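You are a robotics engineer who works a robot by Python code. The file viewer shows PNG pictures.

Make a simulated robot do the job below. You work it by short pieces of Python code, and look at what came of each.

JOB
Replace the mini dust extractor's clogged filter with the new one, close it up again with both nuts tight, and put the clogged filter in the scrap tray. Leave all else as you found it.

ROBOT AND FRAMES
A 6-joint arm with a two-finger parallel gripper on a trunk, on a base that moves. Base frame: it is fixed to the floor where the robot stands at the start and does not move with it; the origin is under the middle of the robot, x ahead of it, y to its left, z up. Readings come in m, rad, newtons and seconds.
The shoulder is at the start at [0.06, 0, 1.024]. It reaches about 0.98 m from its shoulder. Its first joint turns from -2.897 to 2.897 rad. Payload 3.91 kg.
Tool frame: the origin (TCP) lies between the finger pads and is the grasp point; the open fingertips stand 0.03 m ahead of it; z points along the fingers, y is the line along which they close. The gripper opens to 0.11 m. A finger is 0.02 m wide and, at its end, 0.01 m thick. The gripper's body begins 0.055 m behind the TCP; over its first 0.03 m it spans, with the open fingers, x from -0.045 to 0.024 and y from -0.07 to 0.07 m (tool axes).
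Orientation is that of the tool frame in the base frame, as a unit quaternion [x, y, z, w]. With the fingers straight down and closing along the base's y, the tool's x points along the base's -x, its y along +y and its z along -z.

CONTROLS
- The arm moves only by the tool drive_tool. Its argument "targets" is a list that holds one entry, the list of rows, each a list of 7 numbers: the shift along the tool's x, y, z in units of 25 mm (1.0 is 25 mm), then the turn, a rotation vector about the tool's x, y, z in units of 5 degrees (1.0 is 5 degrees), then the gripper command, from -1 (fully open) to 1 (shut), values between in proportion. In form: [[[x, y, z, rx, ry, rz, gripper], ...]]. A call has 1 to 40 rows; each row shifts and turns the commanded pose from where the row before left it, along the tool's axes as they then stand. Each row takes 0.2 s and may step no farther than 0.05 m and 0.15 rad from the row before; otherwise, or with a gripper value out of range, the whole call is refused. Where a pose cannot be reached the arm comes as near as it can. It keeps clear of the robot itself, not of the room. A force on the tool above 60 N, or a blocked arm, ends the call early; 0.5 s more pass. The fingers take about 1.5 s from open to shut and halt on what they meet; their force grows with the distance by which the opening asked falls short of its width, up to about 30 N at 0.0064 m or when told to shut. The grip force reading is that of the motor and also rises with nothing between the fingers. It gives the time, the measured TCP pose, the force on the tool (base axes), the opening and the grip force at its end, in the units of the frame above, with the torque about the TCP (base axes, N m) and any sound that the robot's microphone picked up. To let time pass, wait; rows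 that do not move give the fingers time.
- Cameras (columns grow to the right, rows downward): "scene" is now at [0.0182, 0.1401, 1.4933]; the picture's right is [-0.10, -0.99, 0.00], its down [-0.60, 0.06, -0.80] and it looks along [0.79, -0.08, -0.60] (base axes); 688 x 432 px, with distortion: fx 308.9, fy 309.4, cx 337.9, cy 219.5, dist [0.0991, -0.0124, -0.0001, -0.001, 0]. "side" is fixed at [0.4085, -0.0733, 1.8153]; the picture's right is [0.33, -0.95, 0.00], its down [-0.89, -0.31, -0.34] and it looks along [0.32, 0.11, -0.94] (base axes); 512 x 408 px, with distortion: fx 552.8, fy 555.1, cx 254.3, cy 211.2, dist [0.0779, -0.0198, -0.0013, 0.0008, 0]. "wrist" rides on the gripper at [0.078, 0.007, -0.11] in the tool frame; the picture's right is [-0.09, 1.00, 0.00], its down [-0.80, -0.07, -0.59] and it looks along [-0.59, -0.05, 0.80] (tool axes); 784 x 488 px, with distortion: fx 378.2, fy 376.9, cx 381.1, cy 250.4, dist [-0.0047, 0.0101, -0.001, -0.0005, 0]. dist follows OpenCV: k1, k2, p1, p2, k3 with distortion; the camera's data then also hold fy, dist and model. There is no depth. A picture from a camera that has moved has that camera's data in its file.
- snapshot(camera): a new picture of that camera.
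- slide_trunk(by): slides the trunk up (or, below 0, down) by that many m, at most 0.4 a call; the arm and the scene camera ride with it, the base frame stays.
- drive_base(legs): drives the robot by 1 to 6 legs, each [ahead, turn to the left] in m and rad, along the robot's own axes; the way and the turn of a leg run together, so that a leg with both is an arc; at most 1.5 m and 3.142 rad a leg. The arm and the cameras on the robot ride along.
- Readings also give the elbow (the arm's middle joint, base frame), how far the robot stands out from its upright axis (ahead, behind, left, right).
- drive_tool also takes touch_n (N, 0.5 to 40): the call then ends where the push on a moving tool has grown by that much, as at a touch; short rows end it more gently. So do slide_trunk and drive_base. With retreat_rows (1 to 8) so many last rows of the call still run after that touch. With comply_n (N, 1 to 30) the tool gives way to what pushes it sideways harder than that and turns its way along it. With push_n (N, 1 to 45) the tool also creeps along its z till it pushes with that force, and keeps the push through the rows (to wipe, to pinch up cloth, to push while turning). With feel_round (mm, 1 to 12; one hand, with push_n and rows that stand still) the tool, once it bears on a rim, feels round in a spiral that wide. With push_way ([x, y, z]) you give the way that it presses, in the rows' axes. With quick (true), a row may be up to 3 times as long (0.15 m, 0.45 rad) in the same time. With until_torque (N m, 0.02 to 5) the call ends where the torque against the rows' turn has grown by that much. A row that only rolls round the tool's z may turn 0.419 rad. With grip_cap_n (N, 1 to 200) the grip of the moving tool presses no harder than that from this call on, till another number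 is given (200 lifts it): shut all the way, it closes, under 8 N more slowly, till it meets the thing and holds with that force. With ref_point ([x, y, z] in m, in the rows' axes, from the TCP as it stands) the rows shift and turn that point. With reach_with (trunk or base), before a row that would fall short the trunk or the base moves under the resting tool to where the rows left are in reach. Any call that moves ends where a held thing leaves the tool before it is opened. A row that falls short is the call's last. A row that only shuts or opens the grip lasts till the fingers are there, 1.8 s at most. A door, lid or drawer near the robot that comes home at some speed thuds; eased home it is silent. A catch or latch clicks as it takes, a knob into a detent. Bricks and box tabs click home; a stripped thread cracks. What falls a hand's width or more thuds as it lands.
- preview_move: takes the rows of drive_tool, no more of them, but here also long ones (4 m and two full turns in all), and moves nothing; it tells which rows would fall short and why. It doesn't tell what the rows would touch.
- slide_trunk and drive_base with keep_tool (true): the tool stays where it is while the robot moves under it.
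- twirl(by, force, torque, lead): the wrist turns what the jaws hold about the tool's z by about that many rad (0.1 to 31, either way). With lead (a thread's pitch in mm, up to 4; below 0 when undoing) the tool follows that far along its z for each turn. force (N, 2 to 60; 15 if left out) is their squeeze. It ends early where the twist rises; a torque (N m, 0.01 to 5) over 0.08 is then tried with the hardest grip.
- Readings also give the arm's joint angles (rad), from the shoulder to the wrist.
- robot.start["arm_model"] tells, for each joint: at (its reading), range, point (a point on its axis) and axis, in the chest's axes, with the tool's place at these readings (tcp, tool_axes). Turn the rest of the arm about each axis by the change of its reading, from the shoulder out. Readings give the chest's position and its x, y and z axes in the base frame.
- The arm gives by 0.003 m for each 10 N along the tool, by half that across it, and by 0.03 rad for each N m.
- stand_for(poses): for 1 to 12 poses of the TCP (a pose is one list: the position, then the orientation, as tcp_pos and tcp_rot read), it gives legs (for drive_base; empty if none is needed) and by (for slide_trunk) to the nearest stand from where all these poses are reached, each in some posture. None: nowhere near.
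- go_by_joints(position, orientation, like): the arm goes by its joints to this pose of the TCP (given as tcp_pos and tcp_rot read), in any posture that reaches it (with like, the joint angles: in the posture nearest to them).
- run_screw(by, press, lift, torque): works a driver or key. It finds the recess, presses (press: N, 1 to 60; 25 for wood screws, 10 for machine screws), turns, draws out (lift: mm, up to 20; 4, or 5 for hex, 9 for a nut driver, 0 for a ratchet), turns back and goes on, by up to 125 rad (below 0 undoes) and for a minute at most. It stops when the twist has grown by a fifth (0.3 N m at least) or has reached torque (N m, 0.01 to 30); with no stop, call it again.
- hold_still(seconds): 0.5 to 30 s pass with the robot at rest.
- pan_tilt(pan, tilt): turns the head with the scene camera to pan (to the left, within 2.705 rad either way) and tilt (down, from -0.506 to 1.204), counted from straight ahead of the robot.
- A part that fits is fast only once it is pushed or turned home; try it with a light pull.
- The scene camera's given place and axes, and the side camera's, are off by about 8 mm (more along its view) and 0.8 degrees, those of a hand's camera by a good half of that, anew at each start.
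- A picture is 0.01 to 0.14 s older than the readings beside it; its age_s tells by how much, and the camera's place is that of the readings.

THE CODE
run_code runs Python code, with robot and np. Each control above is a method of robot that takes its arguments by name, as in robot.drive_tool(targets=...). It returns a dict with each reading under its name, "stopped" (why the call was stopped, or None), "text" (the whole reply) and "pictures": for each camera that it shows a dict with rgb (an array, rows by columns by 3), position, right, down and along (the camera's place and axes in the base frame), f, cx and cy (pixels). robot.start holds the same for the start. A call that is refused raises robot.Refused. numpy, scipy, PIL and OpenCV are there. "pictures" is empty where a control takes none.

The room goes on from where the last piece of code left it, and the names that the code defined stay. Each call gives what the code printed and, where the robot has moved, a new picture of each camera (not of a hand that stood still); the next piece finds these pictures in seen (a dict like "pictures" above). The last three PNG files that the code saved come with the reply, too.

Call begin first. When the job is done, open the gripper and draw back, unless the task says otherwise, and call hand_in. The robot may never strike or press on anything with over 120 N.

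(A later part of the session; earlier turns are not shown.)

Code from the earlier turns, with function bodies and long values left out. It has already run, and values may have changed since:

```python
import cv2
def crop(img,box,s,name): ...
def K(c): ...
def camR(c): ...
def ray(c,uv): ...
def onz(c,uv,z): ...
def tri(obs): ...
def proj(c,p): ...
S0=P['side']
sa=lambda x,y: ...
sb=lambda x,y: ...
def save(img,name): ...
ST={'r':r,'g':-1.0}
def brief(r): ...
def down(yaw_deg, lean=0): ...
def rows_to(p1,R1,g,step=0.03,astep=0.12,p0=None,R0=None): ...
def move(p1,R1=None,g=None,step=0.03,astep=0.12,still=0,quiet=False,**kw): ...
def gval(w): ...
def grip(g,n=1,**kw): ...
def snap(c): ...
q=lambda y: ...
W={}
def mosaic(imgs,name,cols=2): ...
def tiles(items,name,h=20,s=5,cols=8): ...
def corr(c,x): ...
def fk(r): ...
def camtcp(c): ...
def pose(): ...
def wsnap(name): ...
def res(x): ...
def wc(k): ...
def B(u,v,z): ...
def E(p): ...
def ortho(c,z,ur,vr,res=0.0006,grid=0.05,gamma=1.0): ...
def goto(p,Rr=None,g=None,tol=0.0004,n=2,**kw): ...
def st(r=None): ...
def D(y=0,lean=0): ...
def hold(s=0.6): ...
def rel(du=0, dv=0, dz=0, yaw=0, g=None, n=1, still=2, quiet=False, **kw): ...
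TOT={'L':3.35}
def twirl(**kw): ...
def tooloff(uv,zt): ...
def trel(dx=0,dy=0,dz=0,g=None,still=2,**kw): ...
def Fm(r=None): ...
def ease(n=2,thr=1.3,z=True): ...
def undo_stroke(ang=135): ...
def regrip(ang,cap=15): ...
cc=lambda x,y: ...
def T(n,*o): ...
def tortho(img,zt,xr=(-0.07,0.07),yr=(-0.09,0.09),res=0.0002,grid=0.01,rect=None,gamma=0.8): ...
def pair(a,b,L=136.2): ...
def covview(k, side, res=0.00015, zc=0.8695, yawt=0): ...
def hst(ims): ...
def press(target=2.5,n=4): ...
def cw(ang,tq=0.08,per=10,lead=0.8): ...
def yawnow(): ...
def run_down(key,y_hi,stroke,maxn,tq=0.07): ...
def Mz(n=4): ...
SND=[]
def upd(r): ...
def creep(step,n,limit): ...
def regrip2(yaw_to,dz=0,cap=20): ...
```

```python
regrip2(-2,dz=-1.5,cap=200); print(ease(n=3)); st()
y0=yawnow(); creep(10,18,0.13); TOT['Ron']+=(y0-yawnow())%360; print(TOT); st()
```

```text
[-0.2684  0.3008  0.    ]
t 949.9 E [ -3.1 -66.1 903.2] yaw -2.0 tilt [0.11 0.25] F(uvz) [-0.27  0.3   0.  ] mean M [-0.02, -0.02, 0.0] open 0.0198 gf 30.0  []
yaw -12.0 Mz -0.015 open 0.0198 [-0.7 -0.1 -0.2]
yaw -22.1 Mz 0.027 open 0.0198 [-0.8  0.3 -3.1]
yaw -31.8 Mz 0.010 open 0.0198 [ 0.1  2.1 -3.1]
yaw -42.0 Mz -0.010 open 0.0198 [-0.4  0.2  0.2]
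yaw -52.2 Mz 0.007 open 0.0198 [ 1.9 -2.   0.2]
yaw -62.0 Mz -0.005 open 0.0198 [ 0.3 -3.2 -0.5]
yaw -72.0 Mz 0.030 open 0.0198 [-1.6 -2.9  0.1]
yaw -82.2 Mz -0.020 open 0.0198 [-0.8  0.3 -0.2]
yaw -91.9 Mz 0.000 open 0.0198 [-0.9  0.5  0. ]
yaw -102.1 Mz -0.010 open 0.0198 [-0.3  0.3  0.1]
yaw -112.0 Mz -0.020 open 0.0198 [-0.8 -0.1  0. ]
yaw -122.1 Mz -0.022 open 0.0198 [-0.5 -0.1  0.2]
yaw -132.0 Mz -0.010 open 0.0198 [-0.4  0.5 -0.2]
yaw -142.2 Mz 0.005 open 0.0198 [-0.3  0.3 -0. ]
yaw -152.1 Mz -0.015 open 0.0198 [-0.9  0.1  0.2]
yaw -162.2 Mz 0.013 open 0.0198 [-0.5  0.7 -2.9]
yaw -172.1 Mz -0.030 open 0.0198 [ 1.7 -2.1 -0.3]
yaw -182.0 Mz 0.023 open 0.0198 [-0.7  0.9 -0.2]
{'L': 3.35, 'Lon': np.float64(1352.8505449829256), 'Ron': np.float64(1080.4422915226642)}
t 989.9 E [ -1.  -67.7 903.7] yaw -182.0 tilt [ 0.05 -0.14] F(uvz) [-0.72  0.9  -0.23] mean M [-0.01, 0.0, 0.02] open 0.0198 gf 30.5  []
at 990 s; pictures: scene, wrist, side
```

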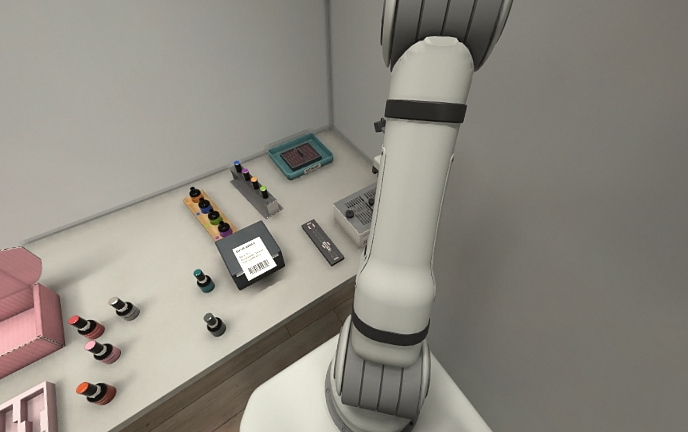

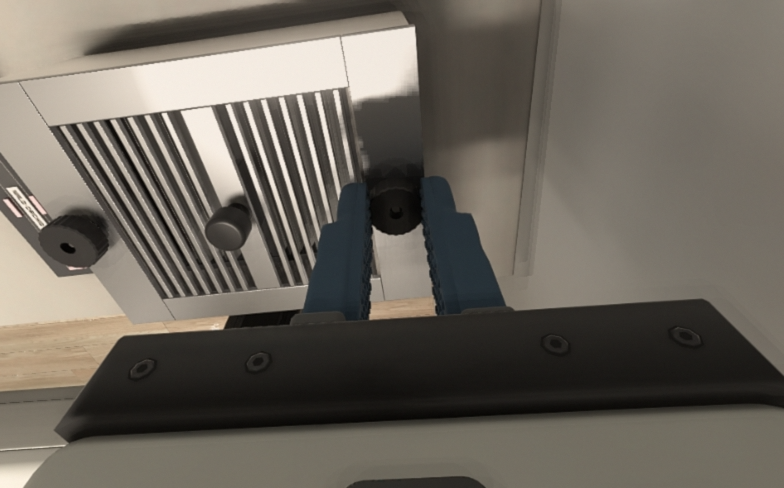

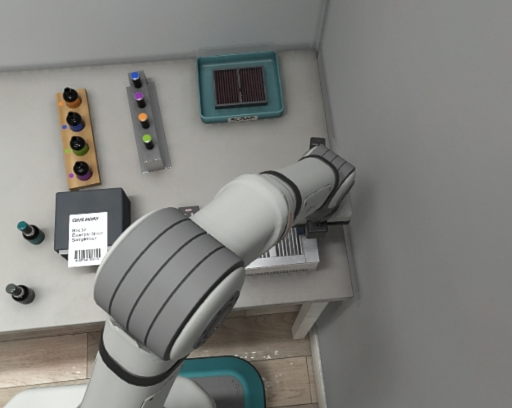

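```python
regrip2(-2,dz=-1.0,cap=200); print(ease(n=3)); st()
y0=yawnow(); creep(10,18,0.13); TOT['Ron']+=(y0-yawnow())%360; print(TOT); st()
wsnap('b7'); tiles([(k,W[k]['rgb'],(396,212)) for k in('b7','r2')],'a.png',h=50,s=7,cols=2)
```

```text
[ 0.3114 -1.6104  0.04  ]
t 1000.8 E [ -0.6 -67.5 903.5] yaw -2.0 tilt [0.17 0.3 ] F(uvz) [ 0.31 -1.61  0.04] mean M [-0.01, -0.04, 0.03] open 0.0194 gf 29.7  []
yaw -12.1 Mz -0.007 open 0.0194 [-0.2 -0.7  0.4]
yaw -21.9 Mz 0.022 open 0.0194 [1.8 2.3 0.2]
yaw -32.1 Mz 0.053 open 0.0194 [1.5 2.  0.6]
yaw -42.0 Mz 0.050 open 0.0194 [1.6 2.8 1. ]
yaw -52.0 Mz 0.020 open 0.0194 [-0.2 -0.2  0.9]
yaw -62.0 Mz 0.048 open 0.0194 [-0.3 -0.3  0.3]
yaw -71.8 Mz 0.030 open 0.0194 [-0.2  0.1  0.8]
yaw -81.9 Mz 0.040 open 0.0194 [-0.4 -0.1  0.4]
yaw -91.8 Mz 0.077 open 0.0194 [-2.2 -2.4  0.2]
yaw -101.7 Mz 0.060 open 0.0194 [-0.5 -0.3  0.6]
yaw -111.8 Mz 0.092 open 0.0194 [-2.1 -2.3  0.1]
yaw -121.8 Mz 0.083 open 0.0194 [-0.   0.4  0.4]
yaw -131.9 Mz 0.130 open 0.0194 [-2.3  1.2  0.6]
yaw -141.8 Mz 0.082 open 0.0194 [-0.6  0.   0.8]
yaw -151.8 Mz 0.125 open 0.0194 [-2.6  1.5  0.4]
yaw -161.9 Mz 0.105 open 0.0197 [-2.4  1.8  0.5]
yaw -172.0 Mz 0.108 open 0.0197 [-2.8  2.2  0.7]
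yaw -181.9 Mz 0.115 open 0.0197 [-2.8  1.8  0.8]
{'L': 3.35, 'Lon': np.float64(1352.8505449829256), 'Ron': np.float64(1260.2745567168888)}
t 1040.5 E [ -2.7 -67.8 902.7] yaw -181.9 tilt [-0.28  0.13] F(uvz) [-2.77  1.8   0.76] mean M [-0.05, 0.03, 0.04] open 0.0197 gf 29.5  []
at 1041 s; pictures: scene, wrist, side, a.png
```

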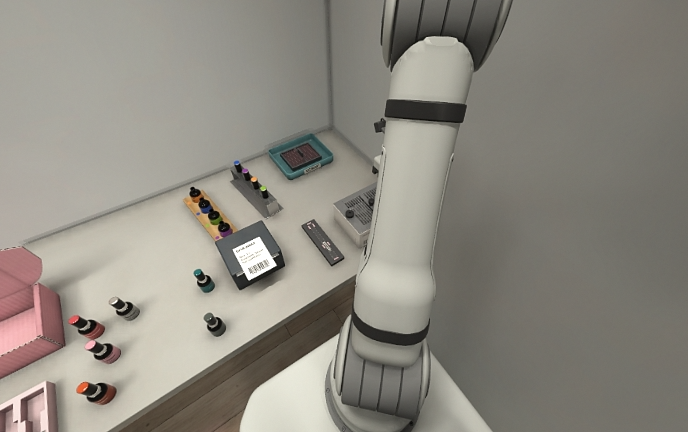

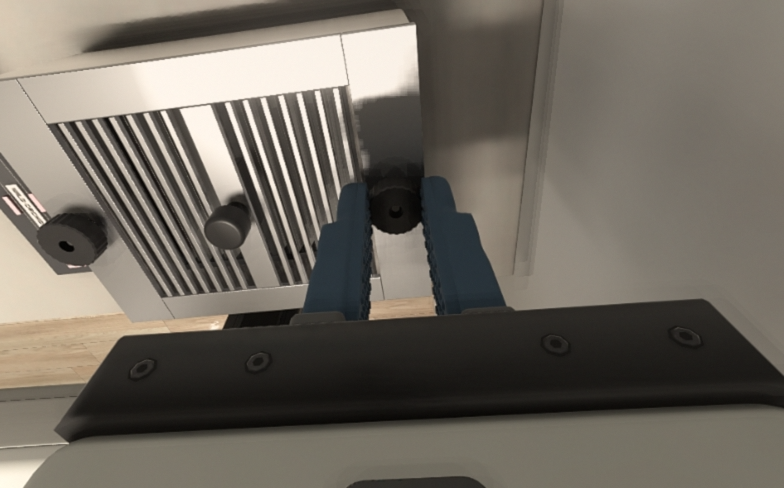

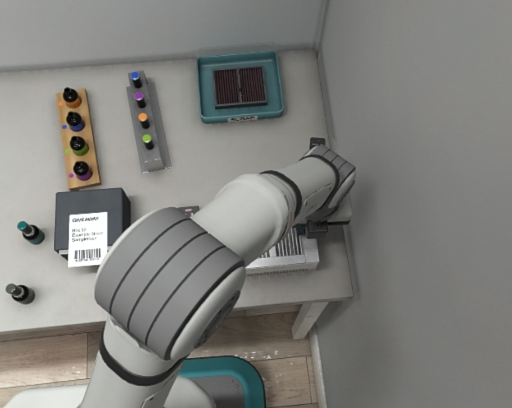

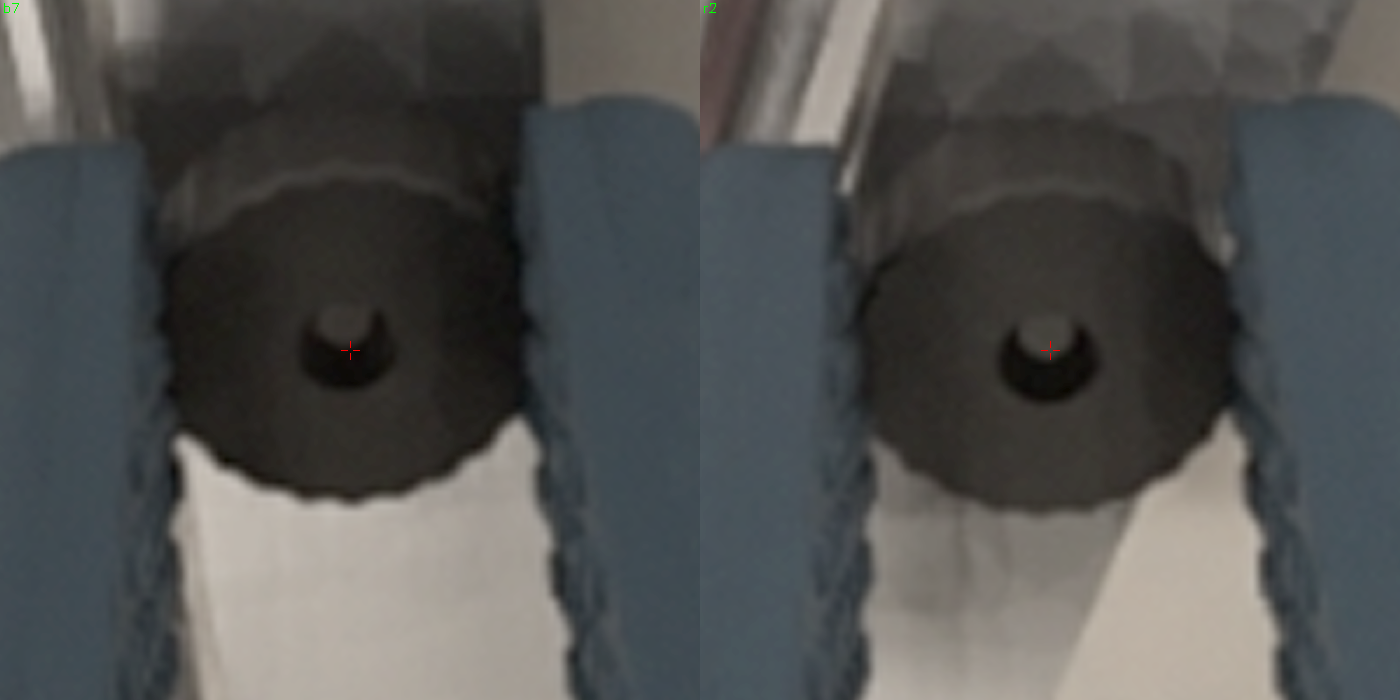

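```python
ease()
regrip2(-2,dz=-1.0,cap=200); print(ease(n=3)); st()
y0=yawnow()
hist=[]
for i in range(22):
    r=rel(yaw=-5,still=2,quiet=True); m=Mz(); o=ST['r']['opening']; hist.append((m,o)); print('yaw %.1f Mz %.3f open %.4f'%(yawnow(),m,o),Fm().round(1))
    if m>0.175 or (i>3 and o>=min(h[1] for h in hist)+0.0009 and m>0.12): break
TOT['Ron']+=(y0-yawnow())%360; print(TOT); st()
```

```text
[0.1755 0.117  0.46  ]
t 1048.1 E [ -2.7 -68.6 902.5] yaw -2.1 tilt [0.22 0.5 ] F(uvz) [0.18 0.12 0.46] mean M [0.1, 0.07, 0.08] open 0.0195 gf 29.3  []
yaw -7.0 Mz 0.095 open 0.0195 [-0.5  0.3  0.4]
yaw -12.1 Mz 0.075 open 0.0195 [-1.3  0.1 -0.5]
yaw -17.0 Mz 0.128 open 0.0195 [-1.6 -0.2 -0.2]
yaw -22.0 Mz 0.138 open 0.0195 [-0.5  0.4  0.2]
yaw -26.8 Mz 0.167 open 0.0196 [-0.9  0.4 -0. ]
yaw -32.0 Mz 0.150 open 0.0196 [-0.7 -0.2  0. ]
yaw -36.9 Mz 0.145 open 0.0198 [-1.7  0.9  0.9]
yaw -41.8 Mz 0.117 open 0.0206 [-1.1 -0.9  0.5]
yaw -46.8 Mz 0.147 open 0.0206 [-1.2 -0.1  1. ]
{'L': 3.35, 'Lon': np.float64(1352.8505449829256), 'Ron': np.float64(1304.996539784617)}
t 1068.3 E [ -1.5 -68.8 902.1] yaw -46.8 tilt [-0.15  0.05] F(uvz) [-1.2  -0.12  1.  ] mean M [-0.03, -0.02, 0.1] open 0.0206 gf 29.7  []
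at 1068 s; pictures: scene, wrist, side
```

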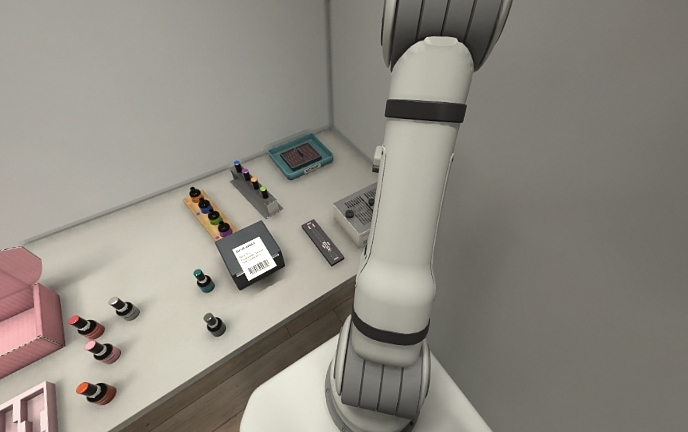

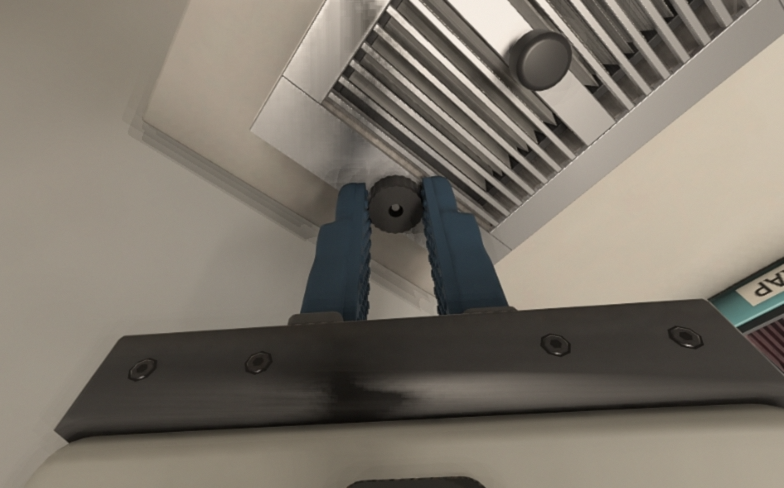

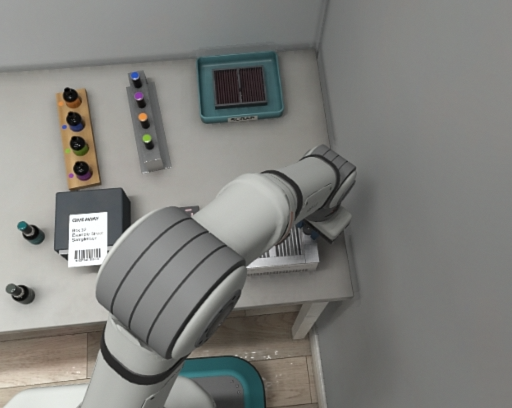

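```python
rel(g=gval(0.04),still=4)
rel(dz=28,n=4,quiet=True); wsnap('b8')
move(B(-0.002,0.0,0.945),D(-45),quiet=True)
goto(B(-0.0025,0.068,0.93),D(0),n=1); wsnap('d0')
goto(B(-0.0025,0.068,0.902),D(0),step=0.005,touch_n=4,n=1); wsnap('d1')
save(hst([tortho(W['d1']['rgb'],pose()[0][2]-0.8815,(-0.02,0.02),(-0.02,0.02),0.00006,rect=[(0.011,0.011),(0.0027,0.0027)],gamma=0.5),tortho(W['n1']['rgb'],0.9013-0.8815,(-0.02,0.02),(-0.02,0.02),0.00006,rect=[(0.011,0.011),(0.0027,0.0027)],gamma=0.5)]),'a.png')
```

```text
t 1069.9 E [ -1.5 -68.8 903. ] yaw -47.3 tilt [-0.11  0.01] F(uvz) [-0.47  0.18 -0.36] mean M [0.0, 0.03, 0.0] open 0.0395 gf 0.2  []
t 1075.4 E [ -2.8  68.3 930.7] yaw -0.3 tilt [ 0.21 -0.19] F(uvz) [-0.21 -0.45  0.7 ]  M [0.03, -0.01, -0.02] open 0.0395 gf 0.1  []
t 1077.7 E [ -2.9  68.6 901.1] yaw 0.3 tilt [-0.37  0.21] F(uvz) [-0.54  0.25 -0.3 ]  M [0.0, 0.0, 0.01] open 0.0395 gf 0.1  []
at 1078 s; pictures: scene, wrist, side, a.png
```

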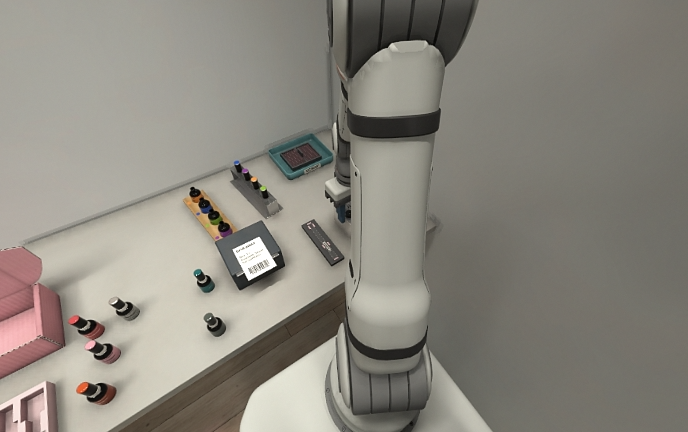

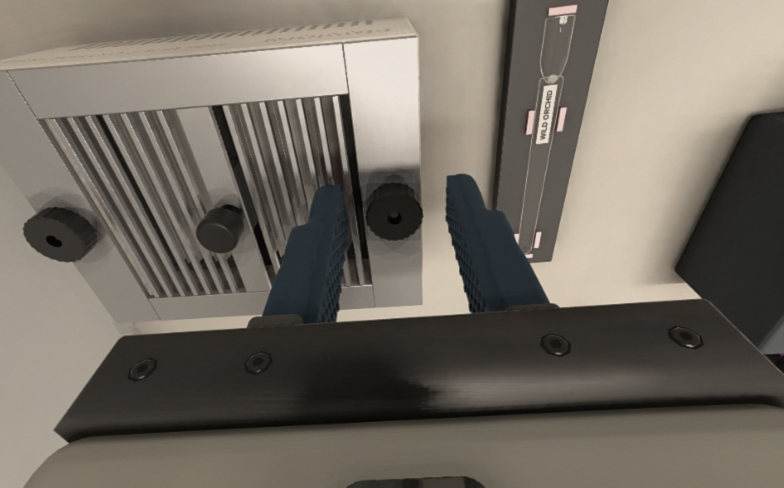

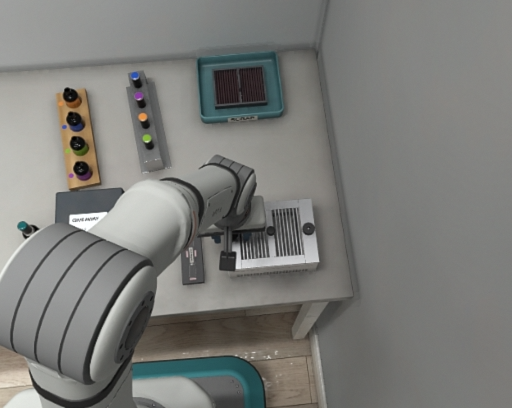

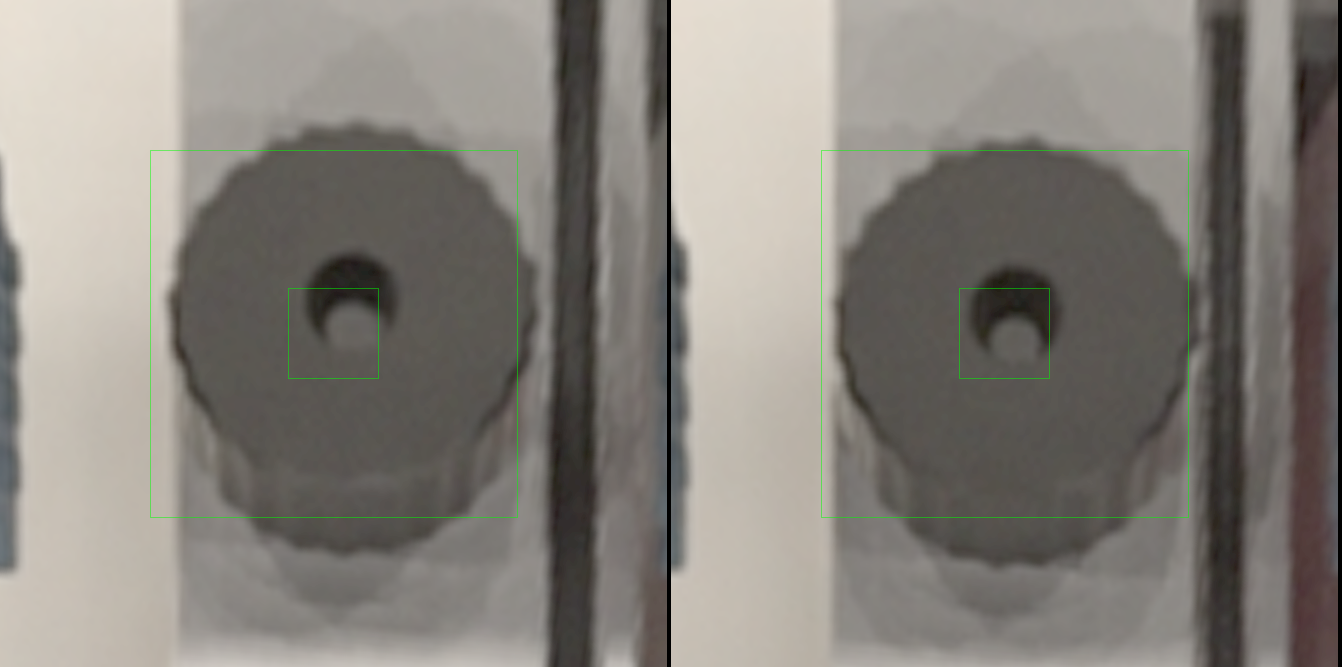

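```python
rel(du=1.8,dv=-0.8,dz=0.3,still=3)
rel(g=1.0,still=8,quiet=True,grip_cap_n=8); ease(); rel(still=5,grip_cap_n=200); print(ease())
hist=[]
for i in range(16):
    r=rel(yaw=-3,still=2,quiet=True); m=Mz(); o=ST['r']['opening']; hist.append((m,o)); print('yaw %.1f Mz %.3f open %.4f'%(yawnow(),m,o),Fm().round(1))
    if len(hist)>1 and min(hist[-1][0],hist[-2][0])>0.125: break
```

```text
t 1078.6 E [  0.   67.9 901.6] yaw 0.2 tilt [-0.22  0.13] F(uvz) [ 0.33  0.28 -0.24] mean M [0.02, -0.01, 0.0] open 0.0395 gf 0.1  []
t 1083.3 E [ -0.3  68.  900.8] yaw 0.4 tilt [-0.32  0.18] F(uvz) [-0.1   0.06  0.35] mean M [0.07, 0.03, 0.03] open 0.0197 gf 28.4  []
[-0.1047  0.0596  0.35  ]
yaw -2.8 Mz 0.180 open 0.0195 [ 0.7 -0.5 -2.7]
yaw -5.5 Mz 0.200 open 0.0196 [ 1.1 -0.1 -1.9]
at 1088 s; pictures: scene, wrist, side
```

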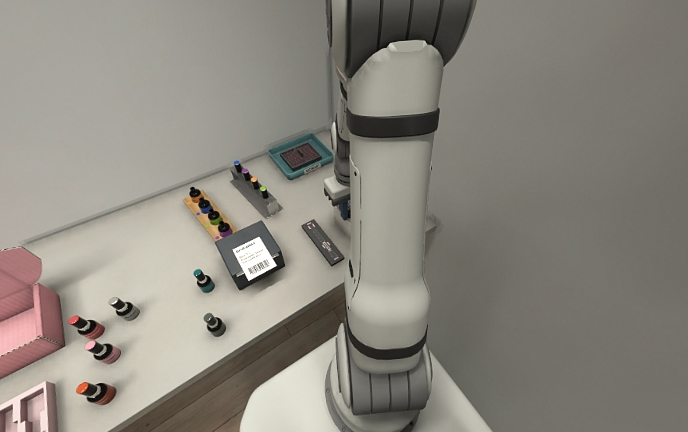

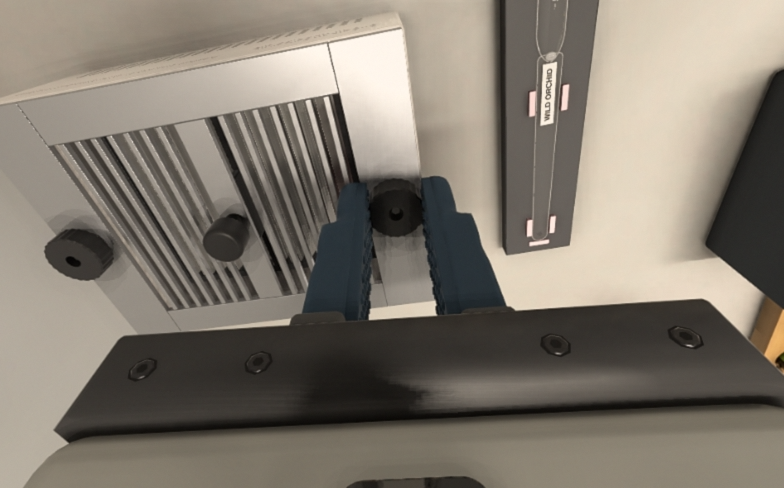

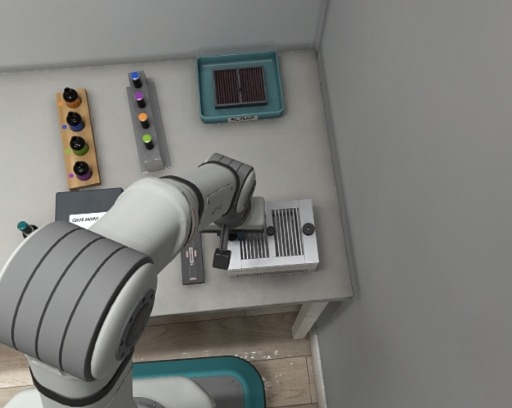

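```python
rel(g=gval(0.045),still=4)
rel(dz=40,n=5,quiet=True)
goto(B(-0.002,0.01,0.96),D(0),n=0); wsnap('z0')
move(B(-0.03,0.10,1.08),D(0),g=-1.0,quiet=True)
goto(B(-0.02,0.45,1.12),D(0),g=-1.0,n=0); hold(2.0)
s1=snap('side'); 
d=np.abs(s1['rgb'].astype(int)-S0['rgb'].astype(int)).max(2)
save(cv2.resize(np.hstack([S0['rgb'],s1['rgb'],np.dstack([np.clip(d*3,0,255)]*3)]).astype(np.uint8)[:330],None,fx=1.25,fy=1.25),'a.png')
crop(W['z0']['rgb'],(150,0,630,330),2.6,'b.png'); crop(s1['rgb'],(160,30,380,320),4,'c.png'); print(SND)
```

```text
t 1089.8 E [  1.   69.1 901.9] yaw -6.0 tilt [-0.22  0.38] F(uvz) [ 0.11  0.02 -0.79] mean M [0.02, -0.02, 0.02] open 0.0445 gf 0.1  []
t 1093.0 E [ -3.4   8.2 961.4] yaw 0.3 tilt [-0.06  0.04] F(uvz) [-0.12 -0.5  -0.5 ]  M [0.02, -0.01, 0.01] open 0.0445 gf 0.1  []
t 1097.7 E [ -18.9  448.2 1120.3] yaw 0.1 tilt [-0.12 -0.06] F(uvz) [ 0.63 -0.07 -0.4 ]  M [0.0, 0.02, 0.01] open 0.1099 gf 0.1  []
t 1099.7 E [ -18.4  448.2 1121. ] yaw 0.1 tilt [0.02 0.14] F(uvz) [ 0.01 -0.07 -0.07] mean M [0.01, -0.03, 0.0] open 0.1099 gf 0.0  []
[]
at 1100 s; pictures: scene, wrist, side, a.png, b.png, c.png
```

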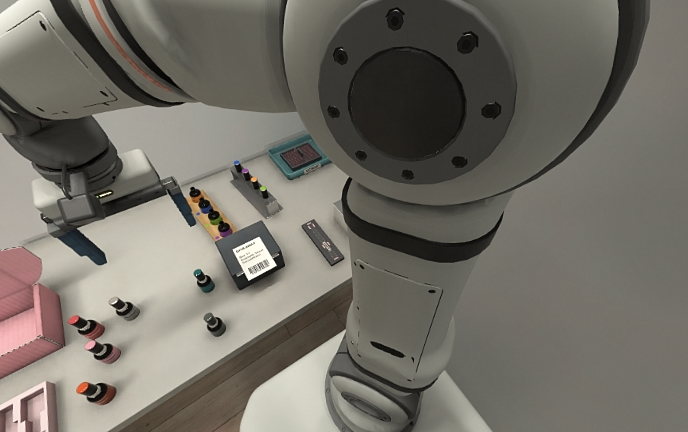

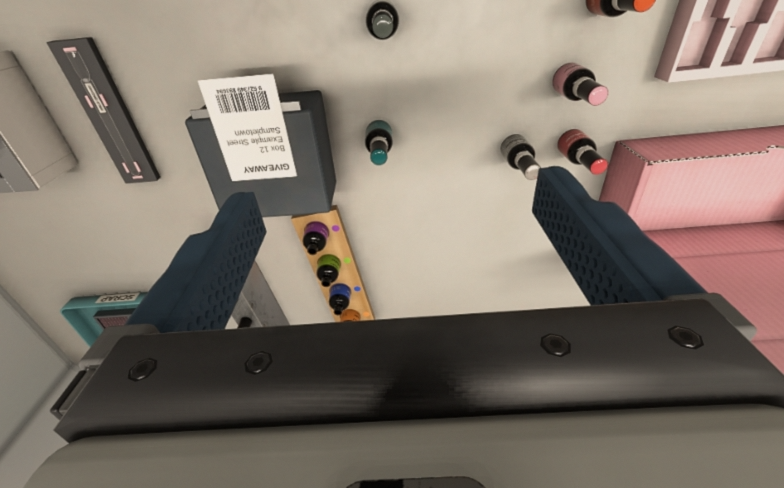

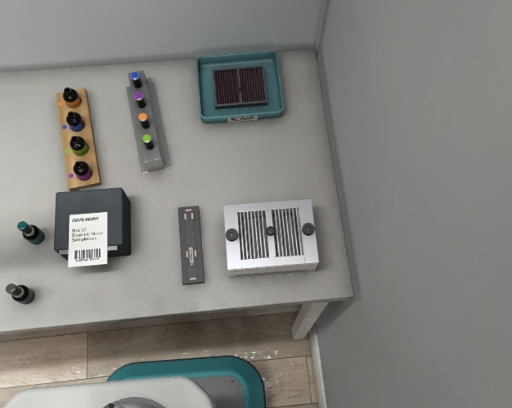

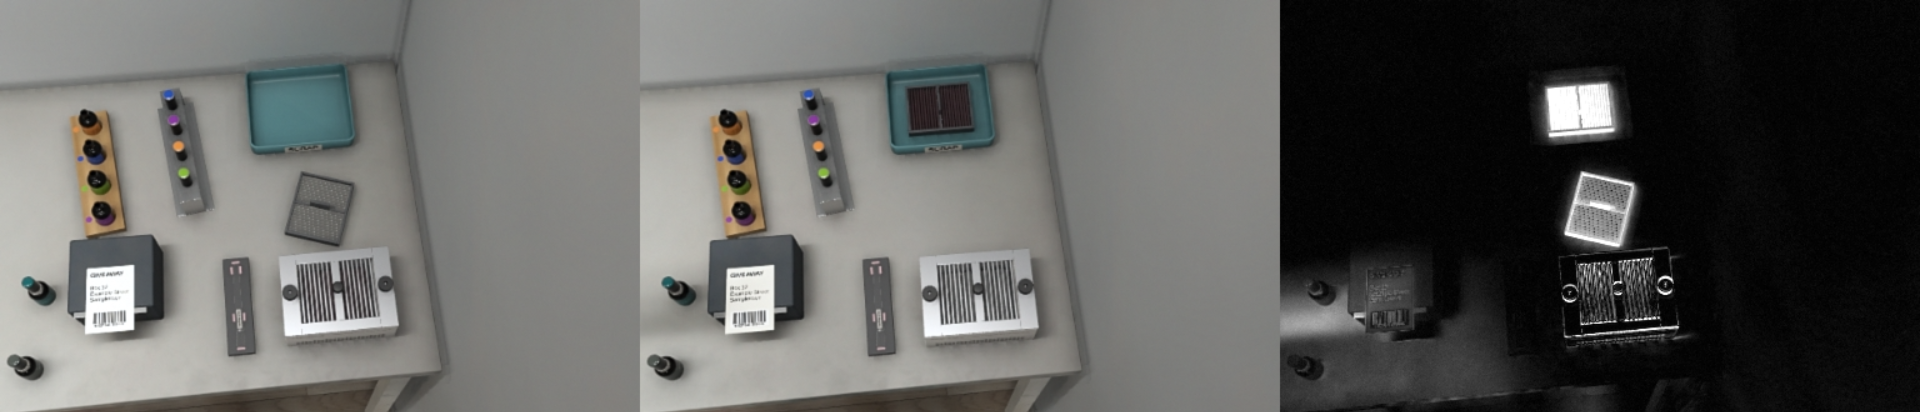

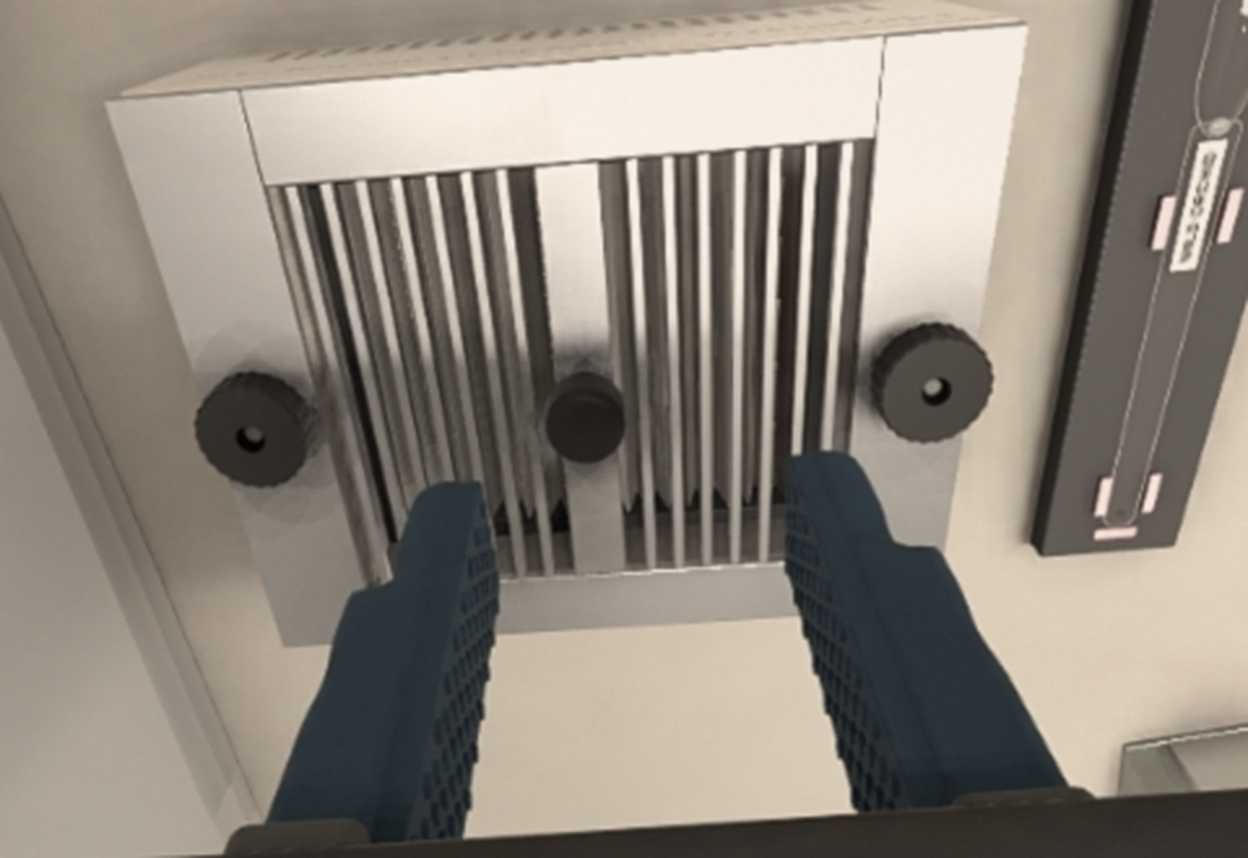

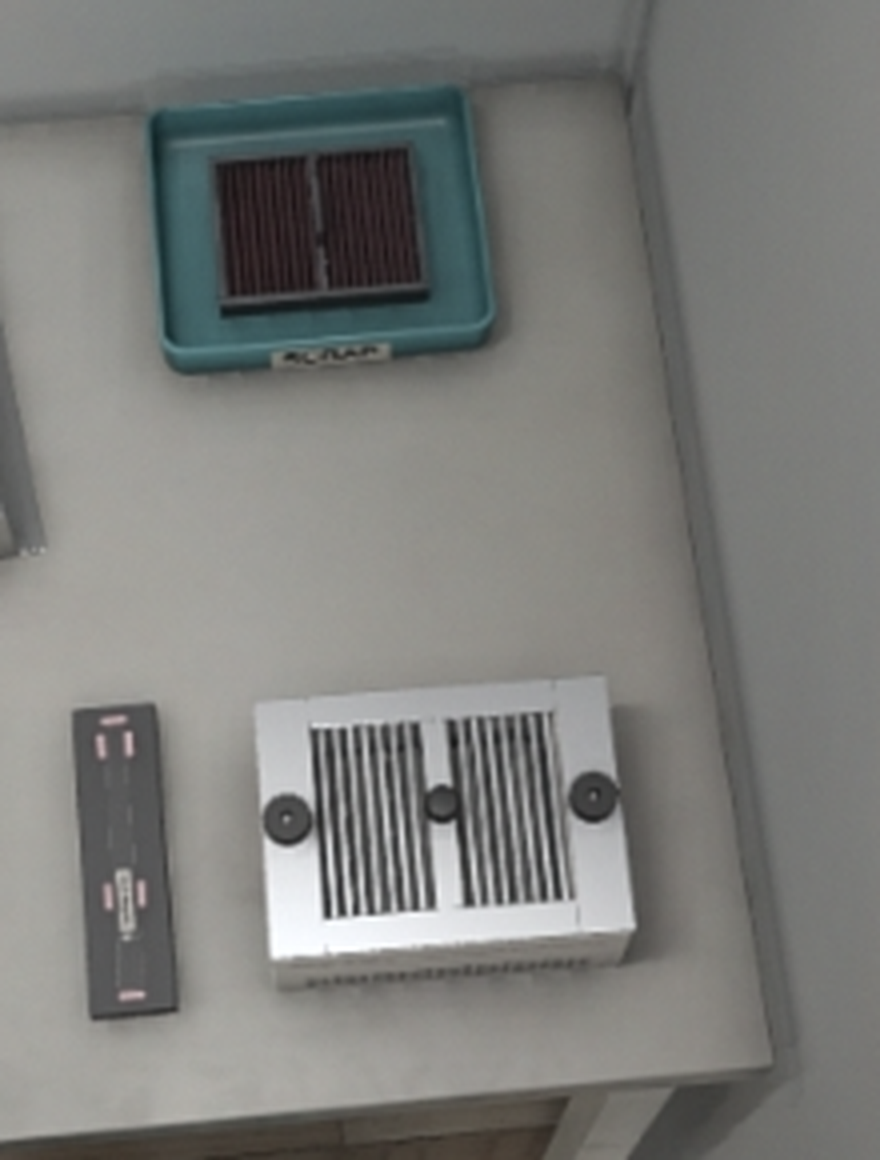

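Request:
hand_in()

```text
Handed in.
```

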